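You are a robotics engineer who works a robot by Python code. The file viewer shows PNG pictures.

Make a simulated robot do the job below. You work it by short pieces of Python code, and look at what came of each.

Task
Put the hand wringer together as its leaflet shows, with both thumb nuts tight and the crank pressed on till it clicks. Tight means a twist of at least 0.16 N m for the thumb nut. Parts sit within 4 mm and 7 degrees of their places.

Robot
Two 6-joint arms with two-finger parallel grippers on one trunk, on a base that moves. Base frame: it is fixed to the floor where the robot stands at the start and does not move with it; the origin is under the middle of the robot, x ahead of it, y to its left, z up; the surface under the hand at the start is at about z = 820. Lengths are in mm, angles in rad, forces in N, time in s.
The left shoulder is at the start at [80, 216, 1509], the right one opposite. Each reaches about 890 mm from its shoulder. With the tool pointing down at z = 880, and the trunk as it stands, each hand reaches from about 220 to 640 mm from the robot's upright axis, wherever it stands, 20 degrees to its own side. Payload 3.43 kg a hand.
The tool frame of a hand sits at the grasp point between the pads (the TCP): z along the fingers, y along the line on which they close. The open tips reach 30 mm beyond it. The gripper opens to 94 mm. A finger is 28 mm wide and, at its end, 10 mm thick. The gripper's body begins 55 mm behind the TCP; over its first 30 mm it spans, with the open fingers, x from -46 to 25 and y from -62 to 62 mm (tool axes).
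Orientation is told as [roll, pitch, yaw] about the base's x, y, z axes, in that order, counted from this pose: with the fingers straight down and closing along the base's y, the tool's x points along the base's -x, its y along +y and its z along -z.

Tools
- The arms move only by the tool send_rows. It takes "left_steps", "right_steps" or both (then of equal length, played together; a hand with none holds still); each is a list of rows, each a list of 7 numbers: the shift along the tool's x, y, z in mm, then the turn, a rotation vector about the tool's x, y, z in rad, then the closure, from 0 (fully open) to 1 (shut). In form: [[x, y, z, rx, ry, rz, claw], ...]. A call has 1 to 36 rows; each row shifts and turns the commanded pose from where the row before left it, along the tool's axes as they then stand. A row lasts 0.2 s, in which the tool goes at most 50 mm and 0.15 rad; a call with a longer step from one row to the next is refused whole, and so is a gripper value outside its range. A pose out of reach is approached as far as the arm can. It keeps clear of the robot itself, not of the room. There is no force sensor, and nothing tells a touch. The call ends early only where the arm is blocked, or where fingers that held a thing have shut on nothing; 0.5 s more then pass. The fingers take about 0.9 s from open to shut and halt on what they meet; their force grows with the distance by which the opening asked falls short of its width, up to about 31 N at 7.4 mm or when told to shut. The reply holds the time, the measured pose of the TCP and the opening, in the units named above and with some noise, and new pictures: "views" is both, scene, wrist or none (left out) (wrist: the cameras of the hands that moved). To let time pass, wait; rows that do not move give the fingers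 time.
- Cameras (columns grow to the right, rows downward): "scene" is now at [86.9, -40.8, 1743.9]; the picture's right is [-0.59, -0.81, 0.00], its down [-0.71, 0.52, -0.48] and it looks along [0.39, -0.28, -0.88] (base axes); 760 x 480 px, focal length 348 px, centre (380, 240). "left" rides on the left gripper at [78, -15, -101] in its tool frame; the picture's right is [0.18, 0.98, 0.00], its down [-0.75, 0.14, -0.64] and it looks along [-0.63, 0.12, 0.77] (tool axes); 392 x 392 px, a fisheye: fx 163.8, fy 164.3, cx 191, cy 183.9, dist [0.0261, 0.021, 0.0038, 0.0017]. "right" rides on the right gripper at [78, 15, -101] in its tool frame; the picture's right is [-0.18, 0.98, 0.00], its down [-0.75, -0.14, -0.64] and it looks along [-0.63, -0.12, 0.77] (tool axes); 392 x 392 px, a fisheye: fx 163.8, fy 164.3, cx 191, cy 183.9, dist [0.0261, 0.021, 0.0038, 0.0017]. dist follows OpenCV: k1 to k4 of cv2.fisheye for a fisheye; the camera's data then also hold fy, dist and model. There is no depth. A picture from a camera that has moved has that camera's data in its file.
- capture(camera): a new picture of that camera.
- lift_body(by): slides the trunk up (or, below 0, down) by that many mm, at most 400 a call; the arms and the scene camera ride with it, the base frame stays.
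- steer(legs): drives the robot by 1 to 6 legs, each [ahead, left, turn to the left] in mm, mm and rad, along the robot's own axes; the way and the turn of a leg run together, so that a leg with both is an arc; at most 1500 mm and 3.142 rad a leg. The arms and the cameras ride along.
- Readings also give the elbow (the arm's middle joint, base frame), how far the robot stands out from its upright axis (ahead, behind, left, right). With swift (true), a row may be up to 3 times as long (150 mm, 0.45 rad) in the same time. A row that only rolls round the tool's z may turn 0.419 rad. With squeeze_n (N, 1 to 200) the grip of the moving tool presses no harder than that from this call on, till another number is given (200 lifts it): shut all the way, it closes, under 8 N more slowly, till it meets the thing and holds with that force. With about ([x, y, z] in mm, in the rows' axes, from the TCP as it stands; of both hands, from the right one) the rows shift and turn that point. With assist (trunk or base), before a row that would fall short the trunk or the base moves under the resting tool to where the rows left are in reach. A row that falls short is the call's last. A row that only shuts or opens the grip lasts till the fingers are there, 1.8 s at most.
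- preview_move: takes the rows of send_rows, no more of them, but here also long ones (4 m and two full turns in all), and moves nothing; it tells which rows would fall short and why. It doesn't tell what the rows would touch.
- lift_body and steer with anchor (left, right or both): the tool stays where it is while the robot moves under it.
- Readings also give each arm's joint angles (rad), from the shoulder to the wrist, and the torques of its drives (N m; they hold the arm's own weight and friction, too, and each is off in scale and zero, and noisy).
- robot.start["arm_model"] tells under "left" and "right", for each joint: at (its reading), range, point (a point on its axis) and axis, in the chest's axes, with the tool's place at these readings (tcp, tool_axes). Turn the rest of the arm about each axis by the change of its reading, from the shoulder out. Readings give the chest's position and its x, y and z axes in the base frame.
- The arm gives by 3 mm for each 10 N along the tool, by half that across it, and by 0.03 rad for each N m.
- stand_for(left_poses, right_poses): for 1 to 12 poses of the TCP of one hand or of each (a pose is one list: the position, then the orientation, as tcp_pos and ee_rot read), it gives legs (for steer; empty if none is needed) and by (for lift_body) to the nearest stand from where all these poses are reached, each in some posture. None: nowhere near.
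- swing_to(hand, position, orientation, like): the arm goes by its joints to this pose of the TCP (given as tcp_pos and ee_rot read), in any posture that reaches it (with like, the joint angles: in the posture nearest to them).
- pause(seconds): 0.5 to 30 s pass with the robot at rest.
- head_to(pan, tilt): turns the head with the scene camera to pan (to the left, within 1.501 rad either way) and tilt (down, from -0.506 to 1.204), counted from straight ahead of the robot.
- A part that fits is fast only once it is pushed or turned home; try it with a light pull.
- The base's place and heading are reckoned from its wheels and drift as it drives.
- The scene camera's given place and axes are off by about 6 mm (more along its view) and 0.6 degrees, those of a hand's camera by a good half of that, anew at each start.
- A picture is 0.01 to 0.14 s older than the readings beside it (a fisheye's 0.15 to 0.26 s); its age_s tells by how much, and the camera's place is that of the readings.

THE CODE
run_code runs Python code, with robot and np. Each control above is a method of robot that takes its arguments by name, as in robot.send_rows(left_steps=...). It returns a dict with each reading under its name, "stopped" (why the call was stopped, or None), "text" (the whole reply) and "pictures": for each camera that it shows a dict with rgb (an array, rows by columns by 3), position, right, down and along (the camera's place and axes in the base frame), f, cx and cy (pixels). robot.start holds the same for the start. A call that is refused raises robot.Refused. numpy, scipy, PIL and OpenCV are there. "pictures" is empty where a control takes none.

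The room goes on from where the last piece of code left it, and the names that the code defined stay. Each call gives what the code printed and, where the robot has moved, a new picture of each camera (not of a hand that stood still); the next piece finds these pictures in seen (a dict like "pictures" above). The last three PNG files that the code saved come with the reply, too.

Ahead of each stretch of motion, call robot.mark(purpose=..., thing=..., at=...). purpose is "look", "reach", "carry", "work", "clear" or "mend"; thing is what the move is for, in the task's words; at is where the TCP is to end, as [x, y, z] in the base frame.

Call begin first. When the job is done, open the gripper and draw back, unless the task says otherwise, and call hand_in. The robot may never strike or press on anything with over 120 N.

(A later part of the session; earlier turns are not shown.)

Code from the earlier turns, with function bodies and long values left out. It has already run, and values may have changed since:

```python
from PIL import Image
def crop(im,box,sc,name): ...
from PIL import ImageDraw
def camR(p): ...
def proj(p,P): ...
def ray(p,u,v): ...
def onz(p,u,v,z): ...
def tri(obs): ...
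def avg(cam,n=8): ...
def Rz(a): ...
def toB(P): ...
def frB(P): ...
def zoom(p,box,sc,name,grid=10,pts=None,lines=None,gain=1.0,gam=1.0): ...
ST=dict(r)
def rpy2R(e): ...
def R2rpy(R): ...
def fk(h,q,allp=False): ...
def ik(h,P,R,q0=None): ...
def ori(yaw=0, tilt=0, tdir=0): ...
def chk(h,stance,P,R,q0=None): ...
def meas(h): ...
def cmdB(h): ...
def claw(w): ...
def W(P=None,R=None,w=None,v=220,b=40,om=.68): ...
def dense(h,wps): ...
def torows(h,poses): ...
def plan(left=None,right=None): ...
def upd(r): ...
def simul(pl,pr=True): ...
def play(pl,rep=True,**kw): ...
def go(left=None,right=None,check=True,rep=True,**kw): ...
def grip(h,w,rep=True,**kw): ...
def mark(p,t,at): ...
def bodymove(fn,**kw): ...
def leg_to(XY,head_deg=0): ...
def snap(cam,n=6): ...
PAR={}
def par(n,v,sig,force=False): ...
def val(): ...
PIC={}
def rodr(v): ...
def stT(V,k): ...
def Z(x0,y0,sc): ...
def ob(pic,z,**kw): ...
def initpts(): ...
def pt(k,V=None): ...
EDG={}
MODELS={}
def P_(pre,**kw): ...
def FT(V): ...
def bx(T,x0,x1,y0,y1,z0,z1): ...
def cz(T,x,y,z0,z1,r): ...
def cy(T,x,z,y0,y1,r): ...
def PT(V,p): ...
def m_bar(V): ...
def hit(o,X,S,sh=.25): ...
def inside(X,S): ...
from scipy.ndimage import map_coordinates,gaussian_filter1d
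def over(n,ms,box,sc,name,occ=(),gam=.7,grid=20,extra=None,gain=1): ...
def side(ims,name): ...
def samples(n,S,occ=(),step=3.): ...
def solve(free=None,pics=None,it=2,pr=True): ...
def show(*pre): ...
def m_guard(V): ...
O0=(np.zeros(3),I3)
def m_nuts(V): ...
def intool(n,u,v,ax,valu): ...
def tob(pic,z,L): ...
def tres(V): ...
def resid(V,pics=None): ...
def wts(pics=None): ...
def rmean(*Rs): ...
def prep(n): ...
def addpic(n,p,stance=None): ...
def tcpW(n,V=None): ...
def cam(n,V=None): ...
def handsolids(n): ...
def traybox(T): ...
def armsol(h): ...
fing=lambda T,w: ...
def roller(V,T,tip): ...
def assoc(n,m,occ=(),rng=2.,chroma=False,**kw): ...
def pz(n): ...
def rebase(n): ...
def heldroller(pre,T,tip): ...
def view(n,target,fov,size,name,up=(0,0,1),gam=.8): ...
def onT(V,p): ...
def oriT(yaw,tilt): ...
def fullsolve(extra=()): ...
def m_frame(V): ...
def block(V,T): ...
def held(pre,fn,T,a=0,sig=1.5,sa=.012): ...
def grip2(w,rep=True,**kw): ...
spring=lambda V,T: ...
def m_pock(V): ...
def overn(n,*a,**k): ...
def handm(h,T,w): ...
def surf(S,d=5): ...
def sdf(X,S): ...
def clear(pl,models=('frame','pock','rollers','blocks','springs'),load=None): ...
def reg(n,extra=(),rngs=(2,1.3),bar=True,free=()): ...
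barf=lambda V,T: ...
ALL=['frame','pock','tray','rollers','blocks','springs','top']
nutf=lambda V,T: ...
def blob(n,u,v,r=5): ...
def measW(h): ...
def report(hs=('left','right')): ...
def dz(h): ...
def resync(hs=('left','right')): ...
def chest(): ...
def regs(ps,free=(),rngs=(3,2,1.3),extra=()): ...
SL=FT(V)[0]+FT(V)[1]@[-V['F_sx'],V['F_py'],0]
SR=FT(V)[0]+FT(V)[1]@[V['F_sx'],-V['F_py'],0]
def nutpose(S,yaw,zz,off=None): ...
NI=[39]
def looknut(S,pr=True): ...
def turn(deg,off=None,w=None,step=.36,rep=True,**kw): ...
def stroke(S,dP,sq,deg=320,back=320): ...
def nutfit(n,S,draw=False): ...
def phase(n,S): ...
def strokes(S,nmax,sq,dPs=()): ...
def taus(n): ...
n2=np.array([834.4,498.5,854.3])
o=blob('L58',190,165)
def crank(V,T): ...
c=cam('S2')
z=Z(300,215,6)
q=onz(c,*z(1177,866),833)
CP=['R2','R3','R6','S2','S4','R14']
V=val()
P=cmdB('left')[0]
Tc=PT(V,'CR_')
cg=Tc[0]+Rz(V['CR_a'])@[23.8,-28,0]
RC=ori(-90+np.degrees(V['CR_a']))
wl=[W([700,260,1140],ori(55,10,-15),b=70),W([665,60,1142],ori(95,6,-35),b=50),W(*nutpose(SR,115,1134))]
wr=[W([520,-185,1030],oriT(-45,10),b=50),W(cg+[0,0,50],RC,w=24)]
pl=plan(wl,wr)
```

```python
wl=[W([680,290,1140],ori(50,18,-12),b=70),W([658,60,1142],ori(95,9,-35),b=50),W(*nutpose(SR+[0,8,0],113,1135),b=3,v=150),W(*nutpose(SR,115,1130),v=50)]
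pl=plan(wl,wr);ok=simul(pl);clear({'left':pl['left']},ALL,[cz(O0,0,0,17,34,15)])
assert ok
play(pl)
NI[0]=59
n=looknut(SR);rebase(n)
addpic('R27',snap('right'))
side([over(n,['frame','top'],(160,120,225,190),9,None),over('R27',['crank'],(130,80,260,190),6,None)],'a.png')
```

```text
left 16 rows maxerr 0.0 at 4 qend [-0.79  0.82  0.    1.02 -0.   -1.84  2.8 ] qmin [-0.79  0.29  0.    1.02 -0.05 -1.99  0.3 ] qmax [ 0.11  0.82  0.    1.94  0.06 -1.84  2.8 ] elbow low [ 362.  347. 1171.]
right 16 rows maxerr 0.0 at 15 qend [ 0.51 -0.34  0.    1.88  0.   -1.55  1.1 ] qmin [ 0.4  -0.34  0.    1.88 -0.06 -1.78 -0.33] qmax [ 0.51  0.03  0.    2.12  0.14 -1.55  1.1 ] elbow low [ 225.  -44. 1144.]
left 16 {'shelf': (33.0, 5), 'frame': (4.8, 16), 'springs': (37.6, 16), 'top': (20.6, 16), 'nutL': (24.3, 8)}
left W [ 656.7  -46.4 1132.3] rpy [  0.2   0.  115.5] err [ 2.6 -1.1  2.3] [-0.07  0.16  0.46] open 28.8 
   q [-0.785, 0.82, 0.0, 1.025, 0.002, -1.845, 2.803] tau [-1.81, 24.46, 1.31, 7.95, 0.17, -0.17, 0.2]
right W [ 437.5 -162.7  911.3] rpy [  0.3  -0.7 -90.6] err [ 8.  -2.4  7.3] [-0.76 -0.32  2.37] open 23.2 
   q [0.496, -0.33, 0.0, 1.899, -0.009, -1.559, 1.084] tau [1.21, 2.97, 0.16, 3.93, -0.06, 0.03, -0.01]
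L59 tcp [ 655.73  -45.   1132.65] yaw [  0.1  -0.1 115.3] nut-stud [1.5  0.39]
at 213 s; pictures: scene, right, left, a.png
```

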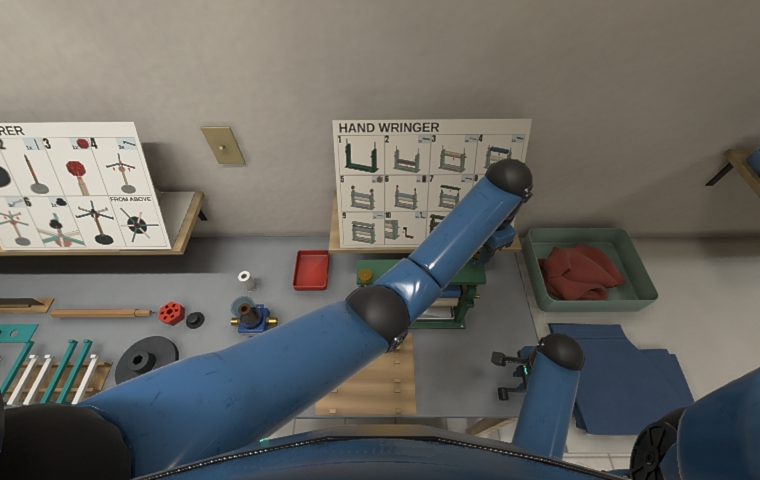

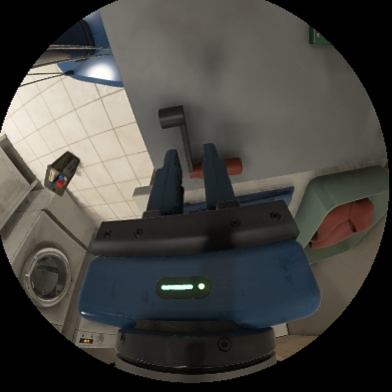

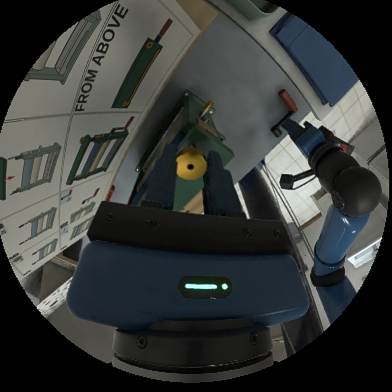

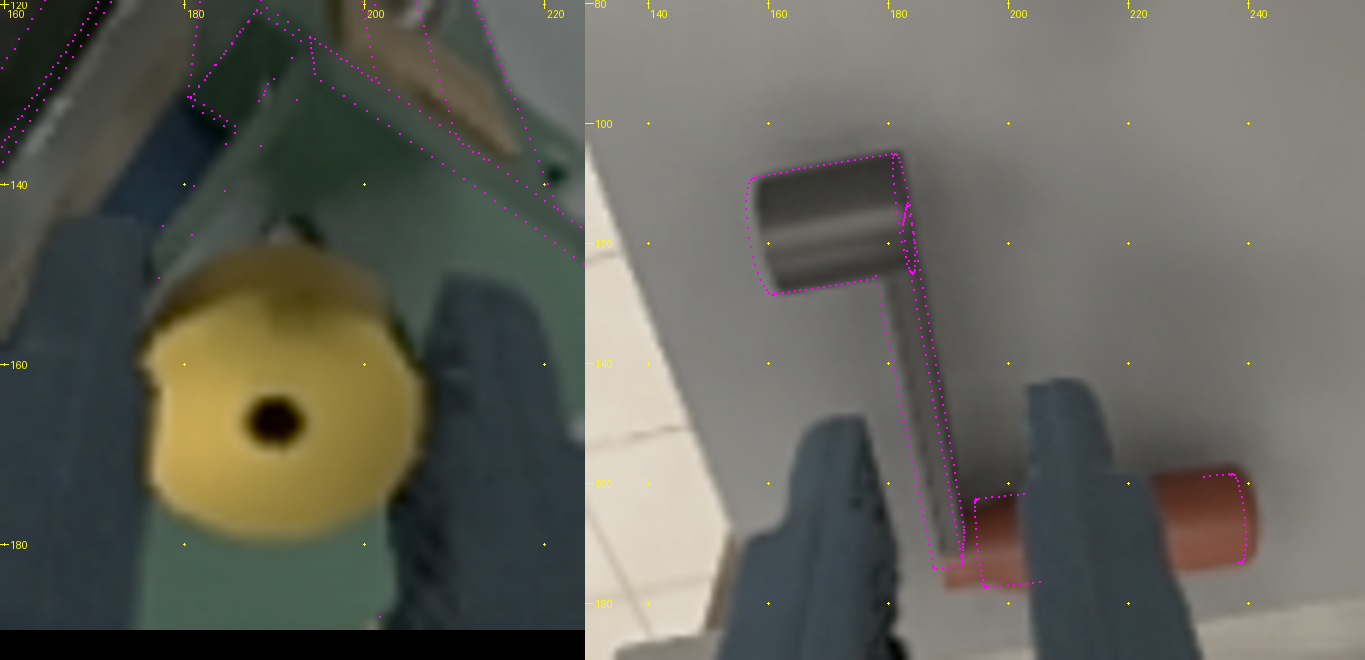

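```python
print(ST['text'])
resync(['right'])
pl=plan(right=[W(cg+[0,0,30],RC),W(cg)])
print(robot.preview_move(right_steps=torows('right',pl['right']))['text'])
zoom(PIC['L59'],(260,80,392,330),4,'a.png');
```

```text
clock: 213.2
left_tcp_pos: [412.9, -515.7, 1132.3]
left_ee_rot: [0.003, 0.0, 1.192]
left_opening: 28.8
left_joint angles: [-0.785, 0.82, 0.0, 1.025, 0.002, -1.845, 2.803]
left_joint torques: [-1.81, 24.46, 1.31, 7.95, 0.17, -0.17, 0.2]
left_elbow: [428.1, -198.6, 1288.9]
right_tcp_pos: [178.6, -434.0, 911.3]
right_ee_rot: [0.006, -0.013, -2.404]
right_opening: 23.2
right_joint angles: [0.496, -0.33, 0.0, 1.899, -0.009, -1.559, 1.084]
right_joint torques: [1.21, 2.97, 0.16, 3.93, -0.06, 0.03, -0.01]
right_elbow: [99.8, -121.6, 1155.4]
right hand out of reach, approached as far as the arm can: row 16 (row 16: the arm would meet the robot's body; short by 8.0 mm and 0.035 rad)
left joints allow a turn about the tool's z of: [5.76, -0.175]
right joints allow a turn about the tool's z of: [1.92, -4.014]
trunk travel left (down, up): [-839.0, 1.0]
robot x, y, heading: [225.7, 2.1, -0.826]
stands out: [580.0, 358.0, 359.0, 380.0]
chest position: [225.4, 2.8, 1506.3]
chest axes: [[0.6775, -0.7356, -0.0002], [0.7356, 0.6775, 0.0003], [-0.0001, -0.0004, 1.0]]
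head pan, tilt: [0.002, 0.979]
right hand would fall short: row 1 (row 1: the arm would meet the robot's body; short by 27.0 mm and 0.035 rad; another posture of the arm reaches the last pose; with assist the robot looks for a place from which the rows are in reach)
at 213 s; pictures: scene, a.png
```

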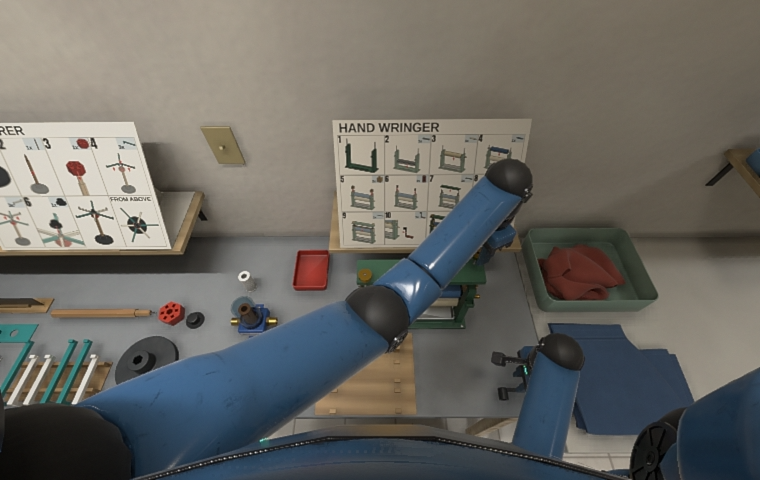

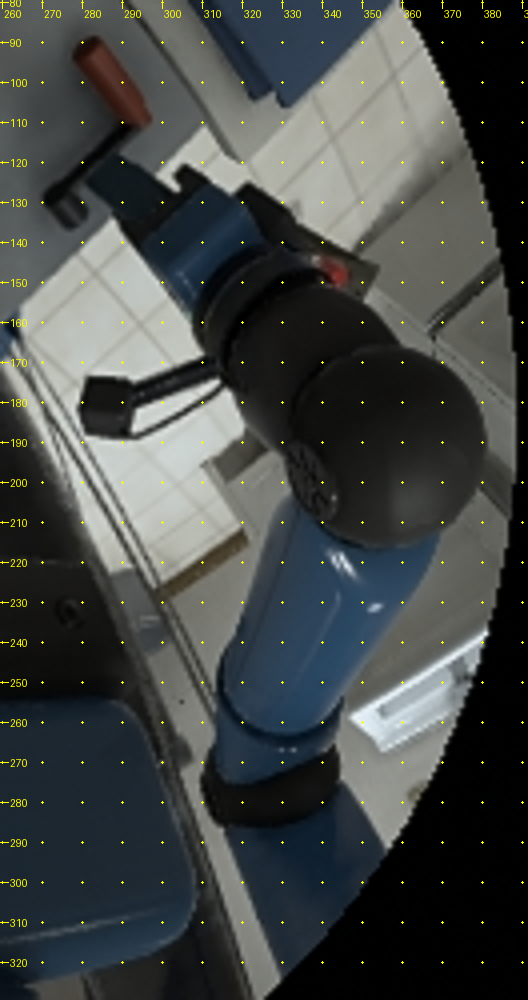

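```python
_upd=upd
def upd(r):
    _upd(r)
    for l in r['text'].split('\n'):
        if 'short' in l or 'out of reach' in l or 'block' in l or 'click' in l: print('!!',l)
go(left=[W(*nutpose(SR,115,1128),v=15,b=1),W(*nutpose(SR,115,1121),v=18)])
n=looknut(SR)
```

```text
left W [ 654.2  -45.2 1120.2] rpy [ -0.5   0.3 114.9] err [ 0.1  0.2 -0.8] [-0.07 -0.54 -0.05] open 28.8 
   q [-0.791, 0.805, 0.0, 1.016, -0.005, -1.813, 2.798] tau [-1.94, 24.16, 1.02, 7.9, 0.24, -0.13, 0.18]
L60 tcp [ 653.29  -45.56 1120.18] yaw [ -0.4   0.1 115. ] nut-stud [-0.64 -0.16]
at 215 s; pictures: scene, left
```

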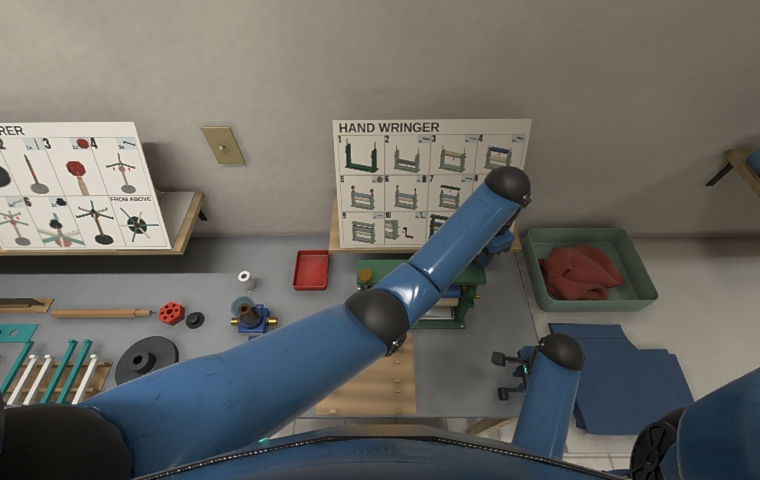

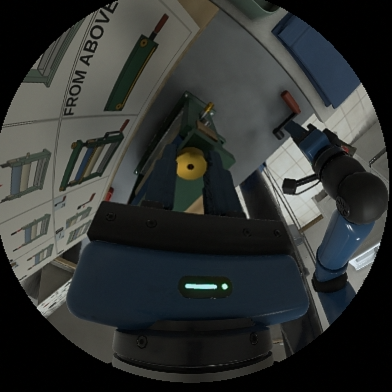

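```python
go(left=[W(*nutpose(SR+[.3,0,0],115,1109.3),v=30)])
a=looknut(SR);phase(a,SR)
mark('work','second thumb nut',cmdB('left')[0])
turn(320,step=.3)
b=looknut(SR);phase(b,SR)
side([over(k,[],(160,130,225,190),9,None) for k in(a,b)],'a.png')
```

```text
left W [ 655.8  -45.3 1112.7] rpy [ -0.4   0.4 115. ] err [1.3 0.1 3.4] [-0.19 -0.53  0.  ] open 28.8 
   q [-0.789, 0.803, 0.0, 0.993, -0.005, -1.789, 2.796] tau [-2.27, 18.98, 1.83, 6.34, 0.38, -0.09, 0.07]
L61 tcp [ 653.77  -45.05 1112.88] yaw [ -0.3   0.3 115. ] nut-stud [-0.16  0.28]
L61 phase 18 cost 1.06 2.1 c [-0.69 -0.32 14.57] top z 1096.17 world phase 7
left W [ 656.2  -45.  1110.8] rpy [  0.2   0.3 155. ] err [1.7 0.4 1.5] [-0.3  -0.24 -0.01] open 28.2 
   q [-0.787, 0.798, 0.0, 0.998, 0.0, -1.785, -2.787] tau [-2.91, 21.56, 1.36, 6.33, 0.45, -0.27, 0.18]
L62 tcp [ 654.81  -45.5  1111.24] yaw [  0.3   0.5 155.1] nut-stud [ 0.65 -0.35]
L62 phase 9 cost 2.2 2.73 c [-2.19 -0.32 14.69] top z 1095.18 world phase 26
at 220 s; pictures: scene, left, a.png
```

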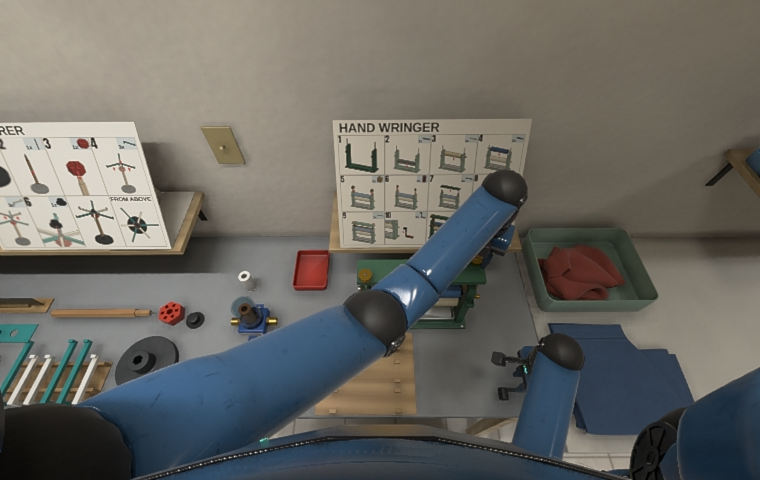

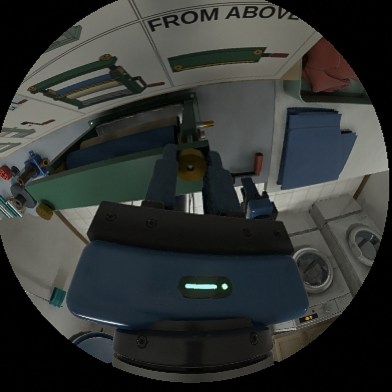

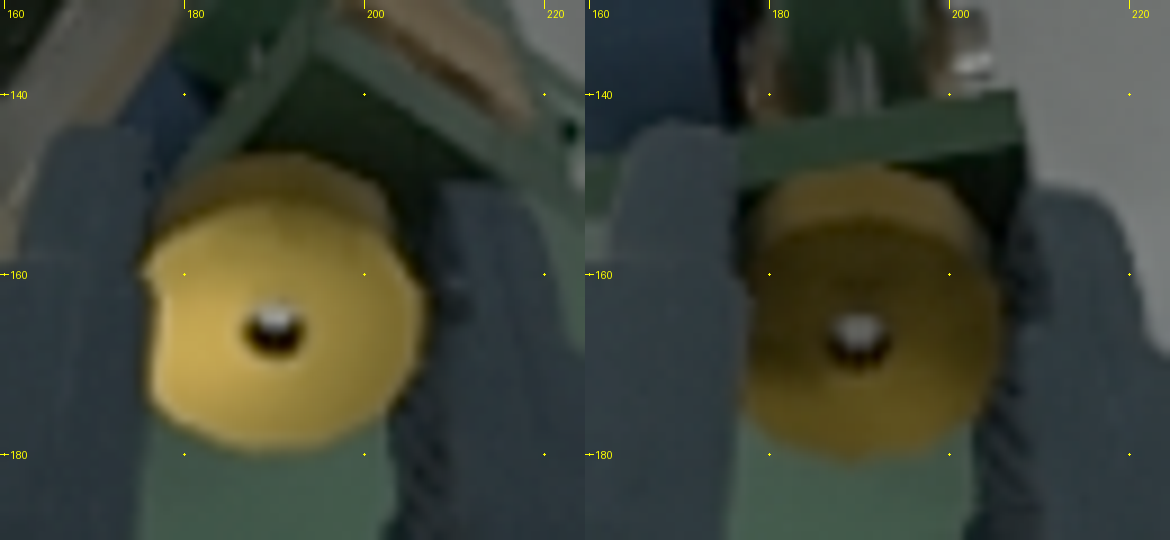

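```python
print(strokes(SR,3,18,[[-.5,0,0]]))
```

```text
left W [ 655.6  -45.2 1108.9] rpy [ -0.2   0.6 114.8] err [ 1.6  0.2 -0.4] [-0.42 -0.45 -0.23] open 28.6 
   q [-0.787, 0.794, 0.0, 0.998, 0.0, -1.782, 2.794] tau [-2.87, 23.1, 1.51, 8.3, 0.6, -0.77, 0.29]
L63 tcp [ 654.1   -45.09 1108.23] yaw [  0.    0.5 114.8] nut-stud [0.05 0.06]
left W [ 655.5  -45.3 1107.5] rpy [  0.1   0.4 154.9] err [ 1.5  0.1 -1.8] [-0.27 -0.31 -0.06] open 28.2 
   q [-0.789, 0.796, 0.0, 0.993, 0.0, -1.782, -2.789] tau [-4.15, 26.3, 1.71, 9.81, 0.67, -0.02, 0.09]
L64 tcp [ 653.78  -45.19 1107.39] yaw [  0.2   0.4 155. ] nut-stud [-0.4   0.02]
L63 phase 28 cost 2.22 3.15 c [-3.68  0.33 15.21] top z 1095.51 world phase 27
L64 phase 29 cost 2.17 3.0 c [-3.51  0.25 15.  ] top z 1094.91 world phase 6
left W [ 654.4  -47.2 1108.6] rpy [ -0.1   0.5 114.9] err [ 0.4 -1.9 -0.7] [-0.42 -0.32 -0.11] open 28.6 
   q [-0.787, 0.798, 0.0, 0.995, 0.002, -1.782, 2.798] tau [-4.28, 22.12, 0.85, 7.65, 0.43, -0.42, 0.17]
L65 tcp [ 654.07  -45.87 1108.59] yaw [ -0.    0.4 115. ] nut-stud [ 0.03 -0.69]
left W [ 655.3  -44.9 1107.5] rpy [  0.    0.4 154.9] err [ 1.4  0.5 -1.8] [-0.17 -0.36 -0.12] open 28.3 
   q [-0.787, 0.796, 0.0, 0.995, -0.002, -1.782, -2.787] tau [-3.16, 24.54, 2.04, 8.7, 0.51, -0.26, 0.18]
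L66 tcp [ 654.32  -45.12 1107.85] yaw [  0.1   0.4 155. ] nut-stud [0.17 0.09]
L65 phase 21 cost 1.99 3.24 c [-3.15  0.07 14.92] top z 1094.2 world phase 4
L66 phase 25 cost 2.23 3.22 c [-2.77  0.07 14.92] top z 1093.56 world phase 10
left W [ 655.6  -45.3 1109.5] rpy [ -0.3   0.2 115.3] err [1.7 0.1 0.2] [-0.06 -0.41  0.35] open 28.8 
   q [-0.791, 0.799, 0.0, 0.99, -0.005, -1.784, 2.805] tau [-2.72, 22.32, 1.05, 7.42, 0.59, -0.6, 0.22]
L67 tcp [ 654.21  -45.43 1109.23] yaw [ -0.3   0.2 115.3] nut-stud [ 0.28 -0.06]
left W [ 656.6  -46.  1108.2] rpy [  0.3   0.3 155. ] err [ 2.6 -0.6 -1.1] [-0.46 -0.17 -0.01] open 28.4 
   q [-0.785, 0.796, 0.0, 0.995, 0.003, -1.784, -2.787] tau [-3.08, 23.63, 0.99, 8.25, 0.61, -0.29, 0.14]
L68 tcp [ 654.56  -45.46 1107.84] yaw [  0.4   0.3 155.2] nut-stud [ 0.27 -0.3 ]
L67 phase 16 cost 2.5 3.52 c [-1.99 -0.15 14.82] top z 1093.62 world phase 9
L68 phase 18 cost 1.94 3.16 c [-1.83 -0.05 14.64] top z 1091.82 world phase 17
False
at 250 s; pictures: scene, a.png
```

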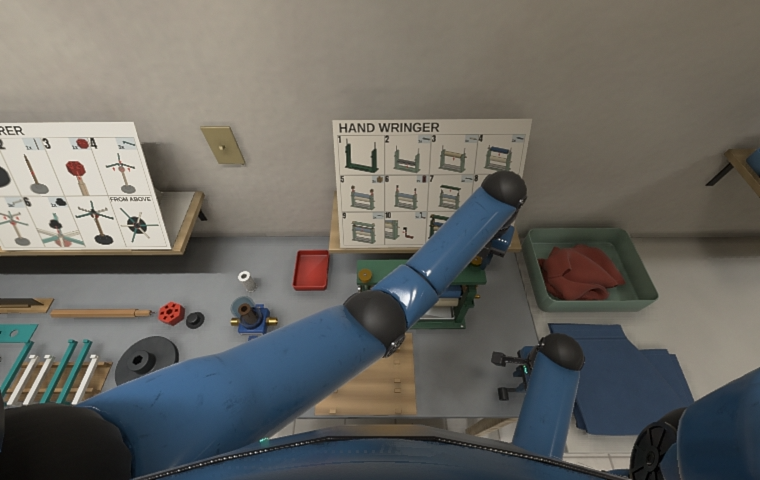

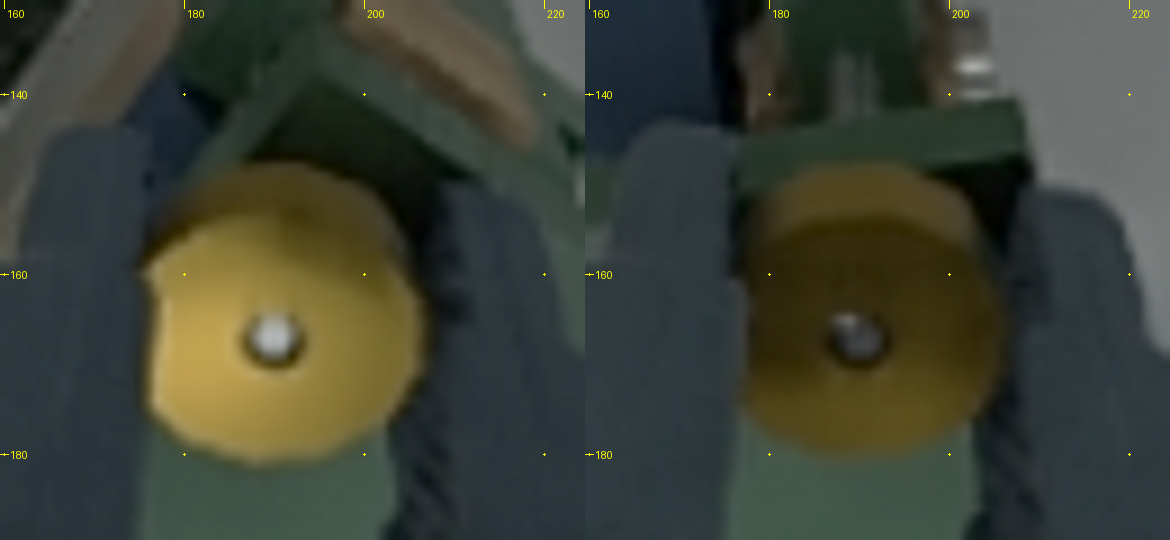

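```python
stroke(SR,[0,0,0],18,deg=195,back=320)
phase('L%d'%(NI[0]-2),SR);phase('L%d'%(NI[0]-1),SR)
```

```text
left W [ 655.   -45.2 1108.7] rpy [ -0.3   0.3 115.3] err [ 1.   0.2 -0.6] [-0.14 -0.38  0.35] open 29.0 
   q [-0.787, 0.796, 0.0, 0.995, -0.002, -1.785, 2.805] tau [-3.1, 25.38, 1.3, 9.14, 0.29, 0.17, 0.17]
L69 tcp [ 653.73  -44.35 1109.07] yaw [ -0.1   0.2 115.4] nut-stud [-0.31  0.98]
left W [ 654.6  -46.7 1109.1] rpy [  0.1  -0.1 -79.3] err [ 0.6 -1.4 -0.2] [-0.05 -0.07  0.66] open 28.9 
   q [-0.787, 0.803, 0.0, 0.983, 0.0, -1.784, -0.592] tau [-1.86, 23.52, 0.89, 7.9, 0.12, -0.42, -0.07]
L70 tcp [ 654.99  -45.85 1108.89] yaw [  0.1  -0.1 -79.2] nut-stud [ 0.64 -0.99]
L69 phase 16 cost 3.62 4.37 c [-3.18 -0.28 12.22] top z 1096.79 world phase 9
L70 phase 26 cost 1.32 2.07 c [-0.6  -0.27 14.5 ] top z 1093.14 world phase 15
at 259 s; pictures: scene, left, a.png
```

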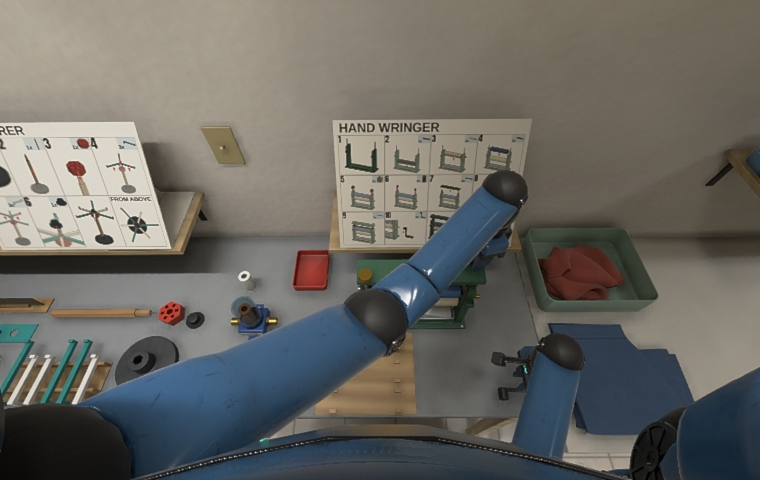

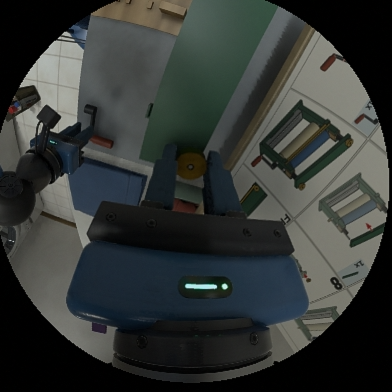

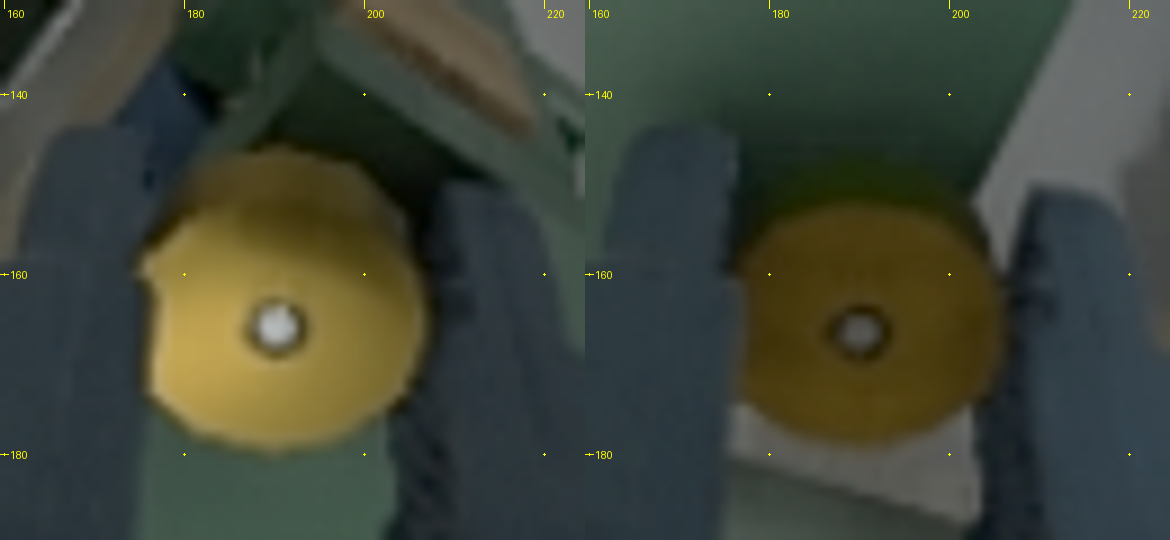

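```python
turn(16,step=.1)
taus(2)
n=looknut(SR);phase(n,SR)
```

```text
left W [ 654.4  -47.1 1109.2] rpy [  0.3  -0.2 -95.5] err [ 0.4 -1.7 -0.1] [-0.21 -0.32  0.5 ] open 29.3 
   q [-0.789, 0.801, 0.0, 0.988, -0.002, -1.784, -0.876] tau [-2.72, 23.0, 1.68, 7.44, -0.01, -0.11, 0.12]
260.3 [-2.32, 23.85, 2.09, 7.36, 0.1, -0.14, 0.11] -0.876 29.3
260.8 [-2.11, 23.61, 1.53, 6.88, 0.06, -0.12, 0.08] -0.876 29.3
L71 tcp [ 655.04  -47.2  1109.33] yaw [  0.3  -0.1 -95.6] nut-stud [ 0.76 -2.33]
L71 phase 18 cost 1.37 2.4 c [-0.06 -0.11 14.52] top z 1094.66 world phase 6
at 261 s; pictures: scene, left
```

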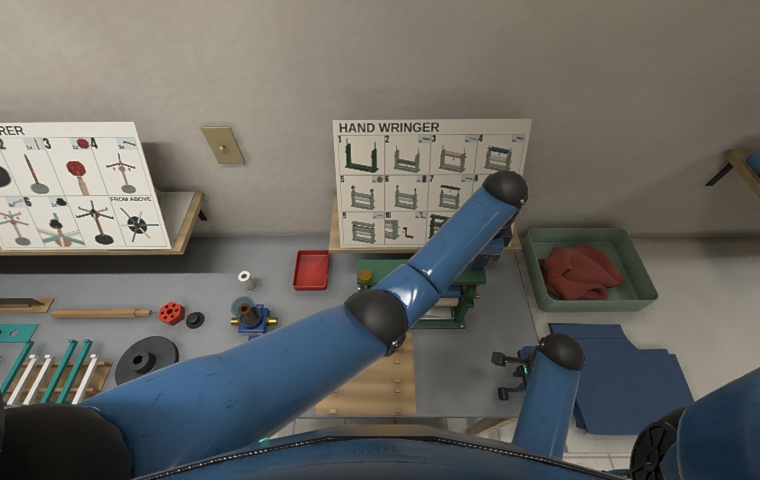

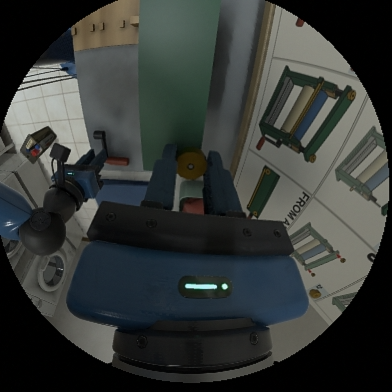

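```python
for i in range(5):
    turn(8,step=.15,squeeze_n=24,rep=False)
    n=looknut(SR);phase(n,SR);print('   tau7',ST['left_joint torques'][6],'open',ST['left_opening'],'q7',ST['left_joint angles'][6])
    if ST['left_joint torques'][6]<-.12: break
taus(1)
```

```text
L72 tcp [ 654.79  -46.4  1109.39] yaw [   0.5   -0.  -103.7] nut-stud [ 0.58 -1.49]
L72 phase 8 cost 1.52 2.39 c [-0.03 -0.32 14.49] top z 1093.25 world phase 8
   tau7 0.17 open 28.0 q7 -1.018
L73 tcp [ 654.49  -44.73 1109.27] yaw [   0.    -0.1 -110.9] nut-stud [-0.04  0.21]
L73 phase 2 cost 1.77 2.73 c [-1.26 -0.18 14.55] top z 1092.46 world phase 7
   tau7 -0.24 open 28.1 q7 -1.148
262.6 [-3.84, 25.5, 1.11, 8.66, 0.57, 0.19, -0.21] -1.148 28.1
at 263 s; pictures: scene, left
```

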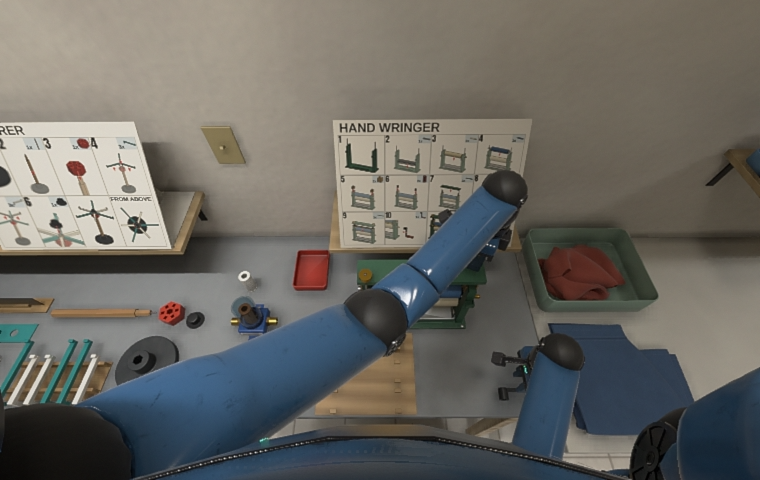

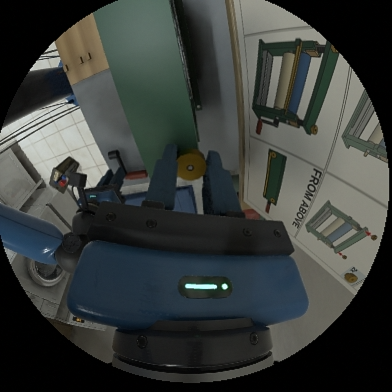

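```python
P_('G_',hx=(6,1),h=(12,2),hy=(131,2));V=val()
GP=['L2','L3','L4','L34','L35','L21','L17','S4','S17']
for k in list(EDG):
    if k[1]=='guard': del EDG[k]
for rng in(1.5,1.2):
    for n in GP: assoc(n,'guard',[],rng,step=2,th=6)
    solve(free=['G_'],pics=GP,pr=False)
show('G_')
side([over('L3',['guard'],(105,0,145,60),12,None),over('L4',['guard'],(85,10,135,70),12,None),over('L35',['guard'],(0,110,45,170),12,None)],'a.png')
side([zoom(PIC['L3'],(105,0,145,60),12,None,gam=.7),zoom(PIC['L21'],(300,165,350,215),12,None,gam=.7),zoom(PIC['L22'],(305,190,355,240),12,None,gam=.7)],'b.png')
side([view('L32',(745,230,1085),50,700,None),view('L59',(745,0,1085),50,700,None)],'c.png')
```

```text
G_ x=401.63(0.1) y=505.80(0.7) a=0.0079(0.001) hx=5.72(0.09) hy=131.01(0.7) h=9.94(0.2)
at 263 s; pictures: a.png, b.png, c.png
```

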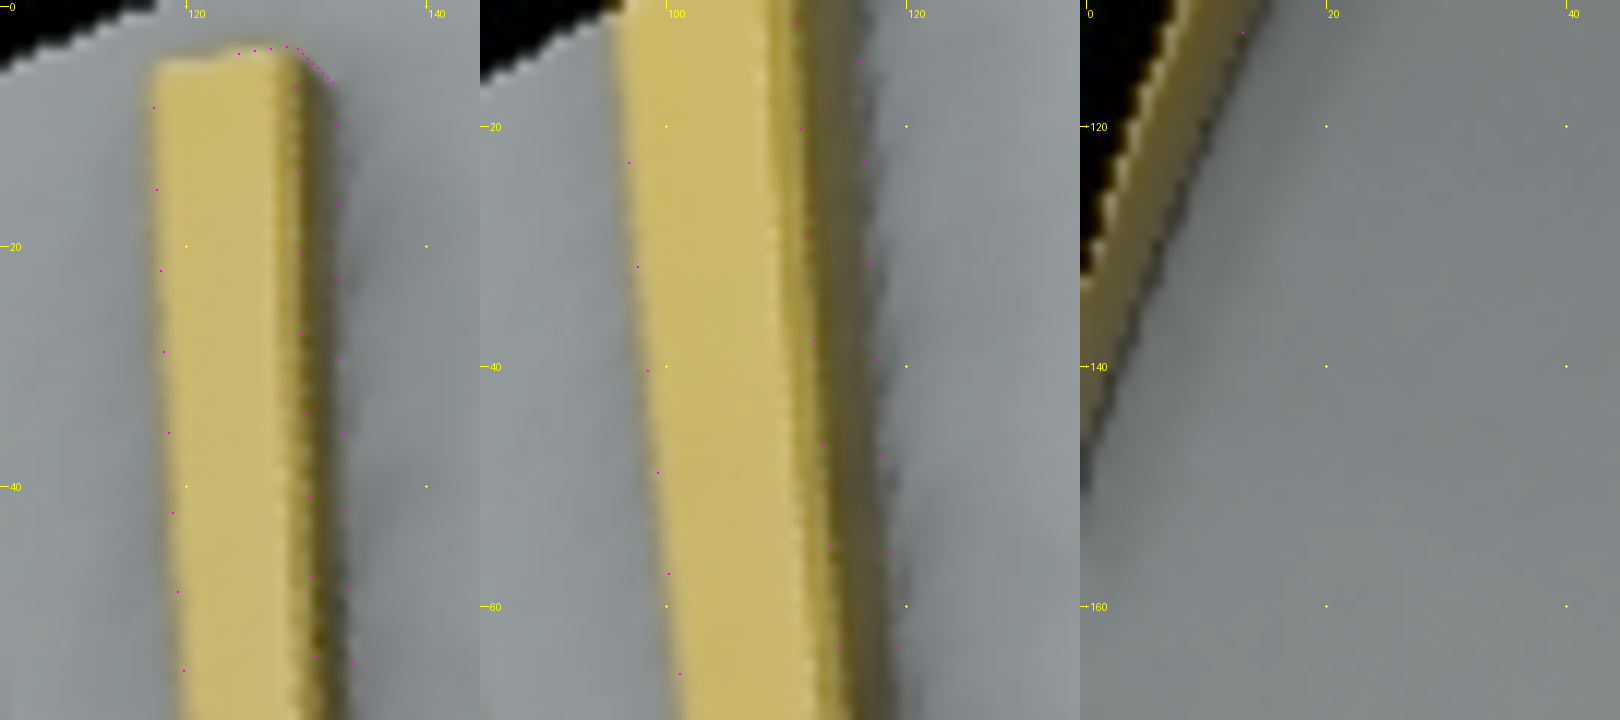

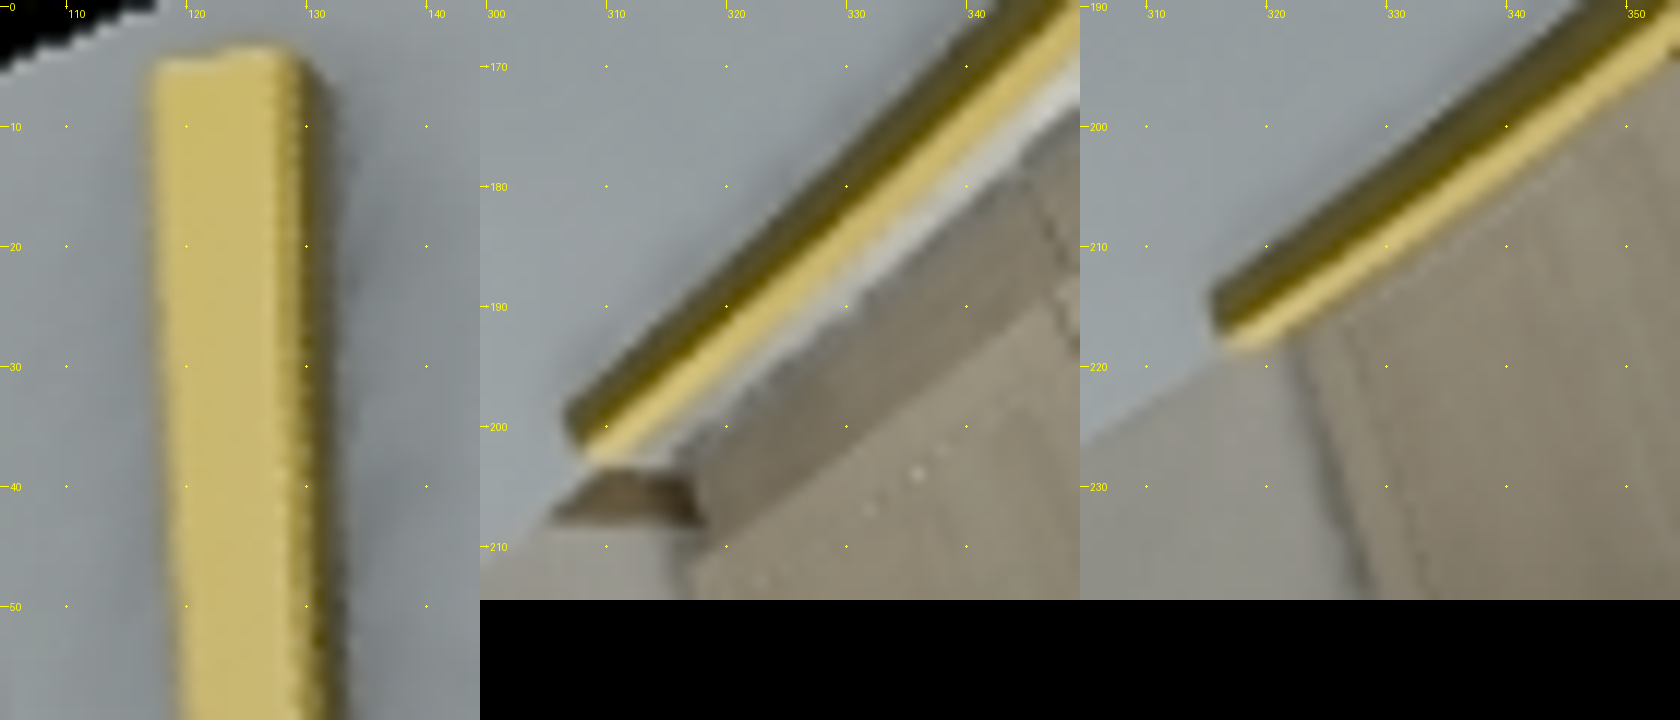

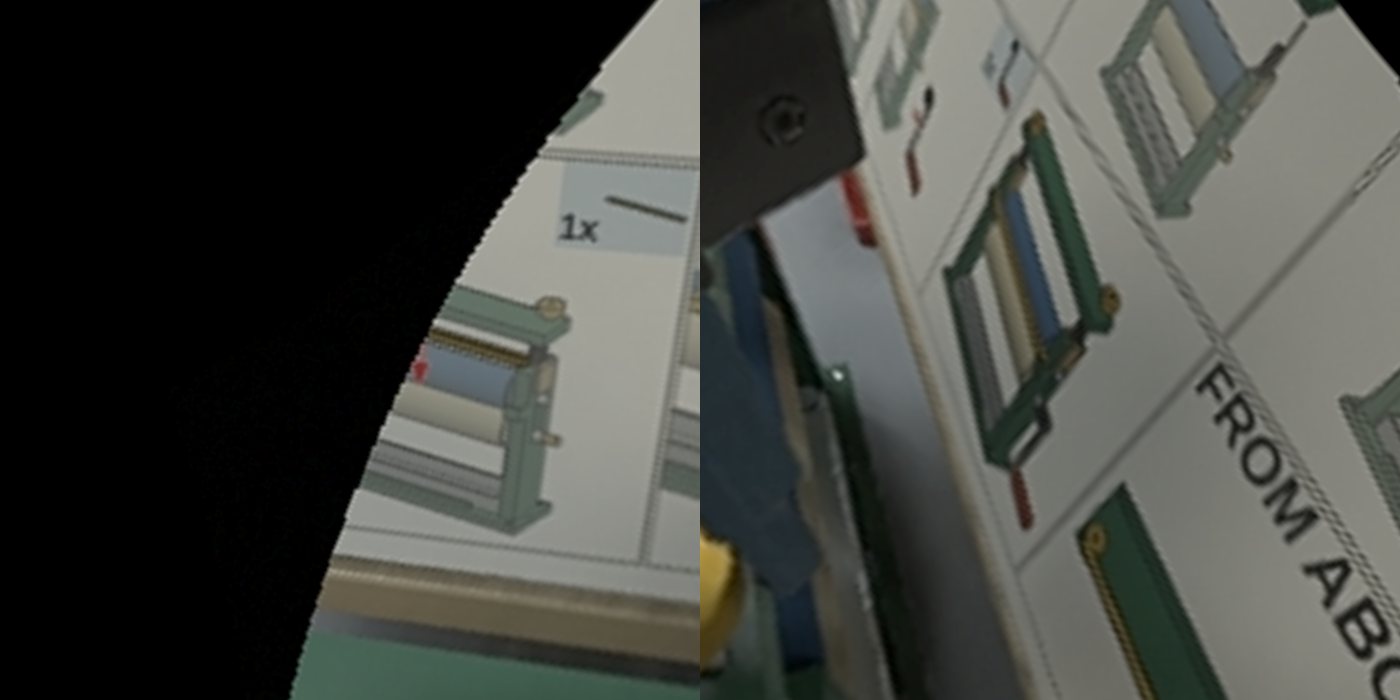

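```python
V=val();Tg=(np.array([V['G_x'],V['G_y'],827.]),rodr([0,0,V['G_a']]))
ims=[];ts=np.arange(-14,14.01,.1)
for n,ys in[('L2',(0,100)),('L3',(0,100)),('L4',(0,90)),('L34',(20,110)),('L17',(-125,-60)),('L18',(-125,-60)),('L21',(-60,60)),('L22',(-60,60)),('S4',(-100,100)),('S17',(-100,100)),('L26',(0,100))]:
    c=cam(n);pr=[];im=c['rgb'].astype(float)
    for y in np.linspace(*ys,60):
        X=Tg[0]+Tg[1][:,1]*y;d=c['position']-X;d-=Tg[1][:,1]*(d@Tg[1][:,1]);D=np.linalg.norm(d);d/=D;nn=np.cross(Tg[1][:,1],d);q=proj(c,X+ts[:,None]*nn)
        if n[0]!='S' and (np.hypot(q[:,0]-191,q[:,1]-184).max()>193 or q.min()<0): continue
        pr.append(np.stack([map_coordinates(im[...,k],[q[:,1],q[:,0]],order=3) for k in range(3)],-1))
    if not pr: continue
    pr=np.mean(pr,0);I=Image.new('RGB',(400,330),'white');dr=ImageDraw.Draw(I)
    for t in range(-14,15,2): dr.line([(200+t*14,0),(200+t*14,300)],fill=(220,220,220));dr.text((195+t*14,305),str(t),fill=0)
    for k,col in enumerate(['red','green','blue']): dr.line([(200+t*14,300-v*1.3) for t,v in zip(ts,pr[:,k])],fill=col)
    dr.text((5,5),f'{n} phi {np.degrees(np.arctan2(d[0],d[2])):.0f} D {D:.0f}',fill=0);ims.append(I)
O=Image.new('RGB',(1600,990),'white')
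for i,I in enumerate(ims): O.paste(I,(400*(i%4),330*(i//4)))
O.save('a.png')
```

```text
at 263 s; pictures: a.png
```

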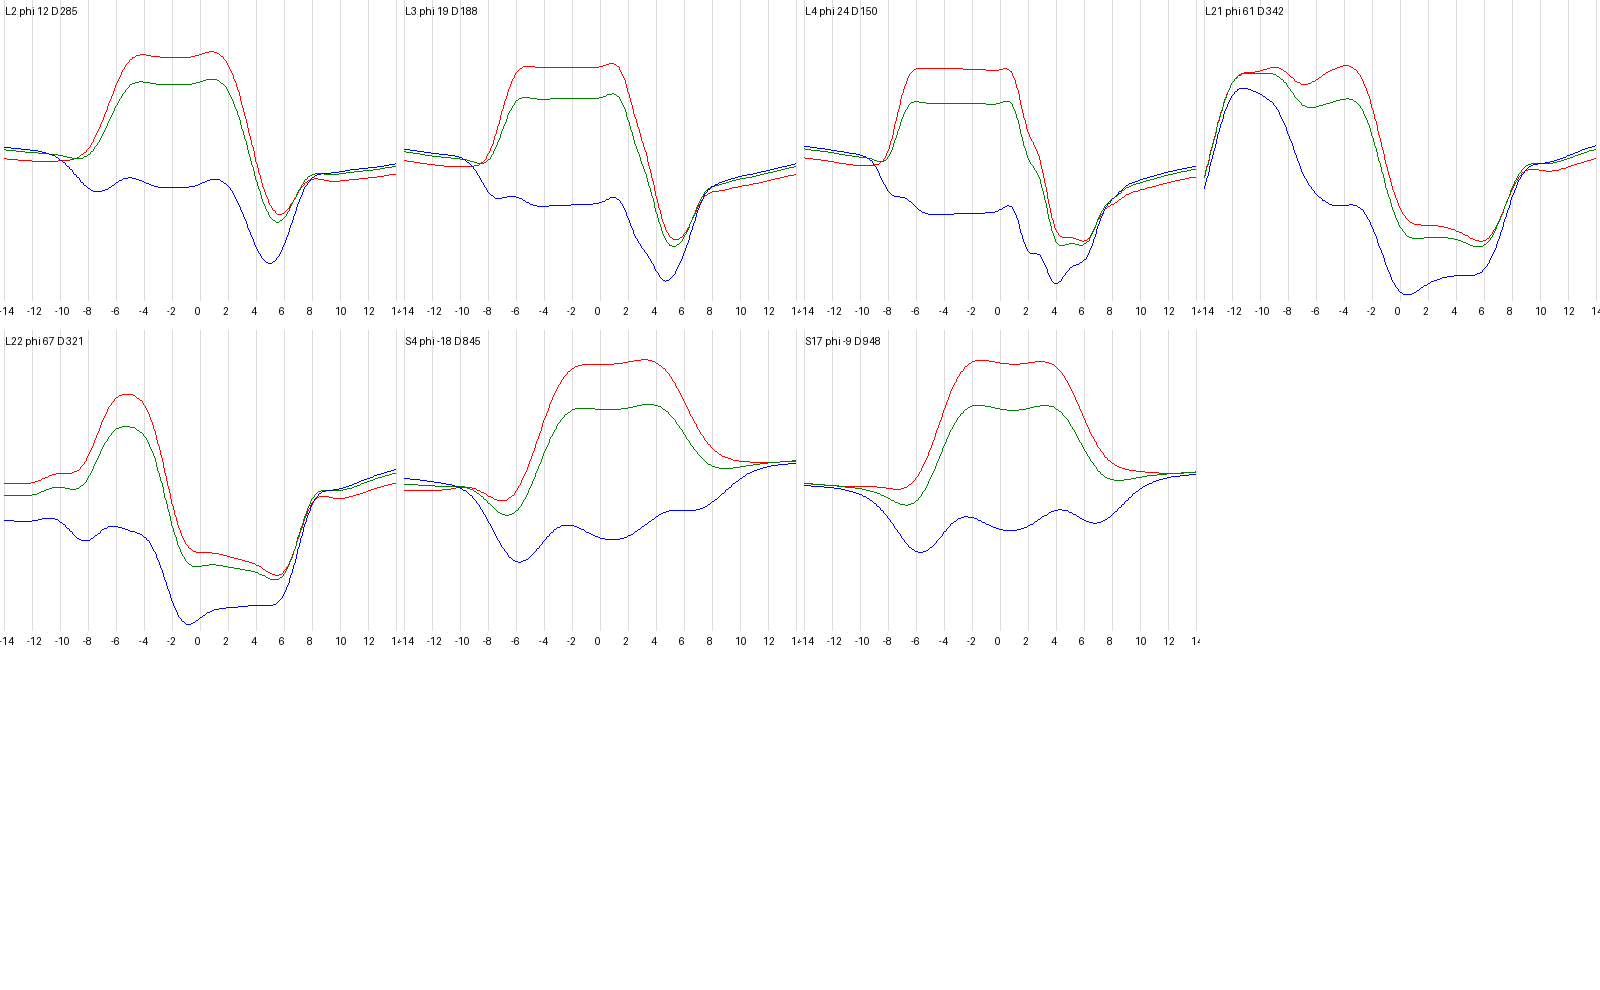

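```python
MODELS['nutR']=lambda V:[cz(O0,SR[0],SR[1],1075,1092,15)];ALL.append('nutR')
P,R=cmdB('left')
mark('clear','second thumb nut',P+[0,0,26])
grip('left',40,rep=False,squeeze_n=200)
go(left=[W(P+[0,0,26],v=100)],rep=False)
mark('reach','guard bar',[401,591,854])
bodymove(robot.steer,legs=[[-120.,0.,0.]],anchor='right')
for k in'xya': PAR['st4_'+k]=[PAR['st3_'+k][0]]*2+[PAR['st3_'+k][2]]
STANCE=4
addpic('L74',snap('left'));addpic('R28',snap('right'));addpic('S19',snap('scene'));PIC['S19']['occ']=armsol('left')+armsol('right')
regs(['L74','R28','S19'],['st4'],rngs=(5,3,2,1.3));show('st4');pz('L74');pz('R28');resync();report()
P_('G_',hx=(6,.05),h=(11.5,.3));V=val()
Rg=rodr([0,0,V['G_a']]);gg=np.array([V['G_x'],V['G_y'],853.5])+Rg@[0,80,0];RG=ori(-90+np.degrees(V['G_a']))
wl=[W([500,200,1020],oriT(-98,0),w=30,b=80),W(gg+[10,-40,110],RG,w=26,b=40),W(gg+[0,0,36],v=150)]
pl=plan(wl+[W(gg)]);simul(pl);clear(pl,ALL)
def prev(pl): print(robot.preview_move(**{h+'_steps':torows(h,p) for h,p in pl.items()})['text'])
prev(pl)
def horiz(az): return Rz(np.radians(az))@ori(-90,90,0)
RH=horiz(20);HC=np.array([525,79.5,1003.]);hp=HC-26*RH[:,2]
wr=[W([445,-110,965],Rz(.12)@ori(-90,35,0),b=50),W(hp-60*RH[:,2],RH,w=28)]
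fp=np.array([598.8,79.5,981])-26*RH[:,2]
pl=plan(right=wr+[W(hp),W(fp+[0,0,22],b=0),W(fp)]);simul(pl);clear(pl,ALL);prev(pl)
zoom(PIC['L74'],(200,0,392,240),4,'a.png');
```

```text
chest [  24.5  168.1 1507.1] head 0.09
st4 _x=1.20(0.6) _y=-0.37(0.6) _a=-0.0029(0.003)
L74 tcp [ 533.76  -44.76 1135.79] [   0.3     0.04 -111.71]
R28 tcp [ 434.14 -162.57  909.48] [  0.37  -0.75 -90.62]
left W [ 534.2  -44.7 1136.7] rpy [   0.3    0.1 -111.7] err [-0.  0.  0.] [-0. -0.  0.] open 40.0 
   q [-0.789, 0.813, 0.0, 1.047, -0.003, -1.855, -1.159] tau [-2.52, 24.55, 1.08, 8.33, 0.17, -0.26, 0.2]
right W [ 434.6 -162.6  909.8] rpy [  0.4  -0.7 -90.7] err [-0.  0.  0.] [-0. -0.  0.] open 23.2 
   q [0.332, -0.026, 0.0, 1.623, -0.01, -1.587, 1.246] tau [1.08, 8.36, 0.11, 4.22, -0.03, 0.09, 0.03]
left 19 rows maxerr 0.0 at 17 qend [ 0.61  0.03  0.    1.38 -0.   -1.41 -2.17] qmin [-0.77 -0.06  0.    1.14 -0.   -1.94 -2.17] qmax [ 0.61  0.75  0.    1.87  0.   -1.41 -1.16] elbow low [ 124.  387. 1143.]
left 19 {'table': (2.0, 19)}
every row is in reach
right 16 rows maxerr 0.0 at 1 qend [-0.18 -0.09  0.    1.25  2.73 -0.45 -1.19] qmin [-0.23 -0.51  0.    1.25  0.02 -1.54 -1.27] qmax [ 0.33 -0.07  0.    1.97  2.81 -0.3   1.24] elbow low [ 110.  -47. 1143.]
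right 16 {'rollers': (4.5, 15), 'top': (32.8, 15)}
every row is in reach
at 267 s; pictures: scene, right, left, a.png
```

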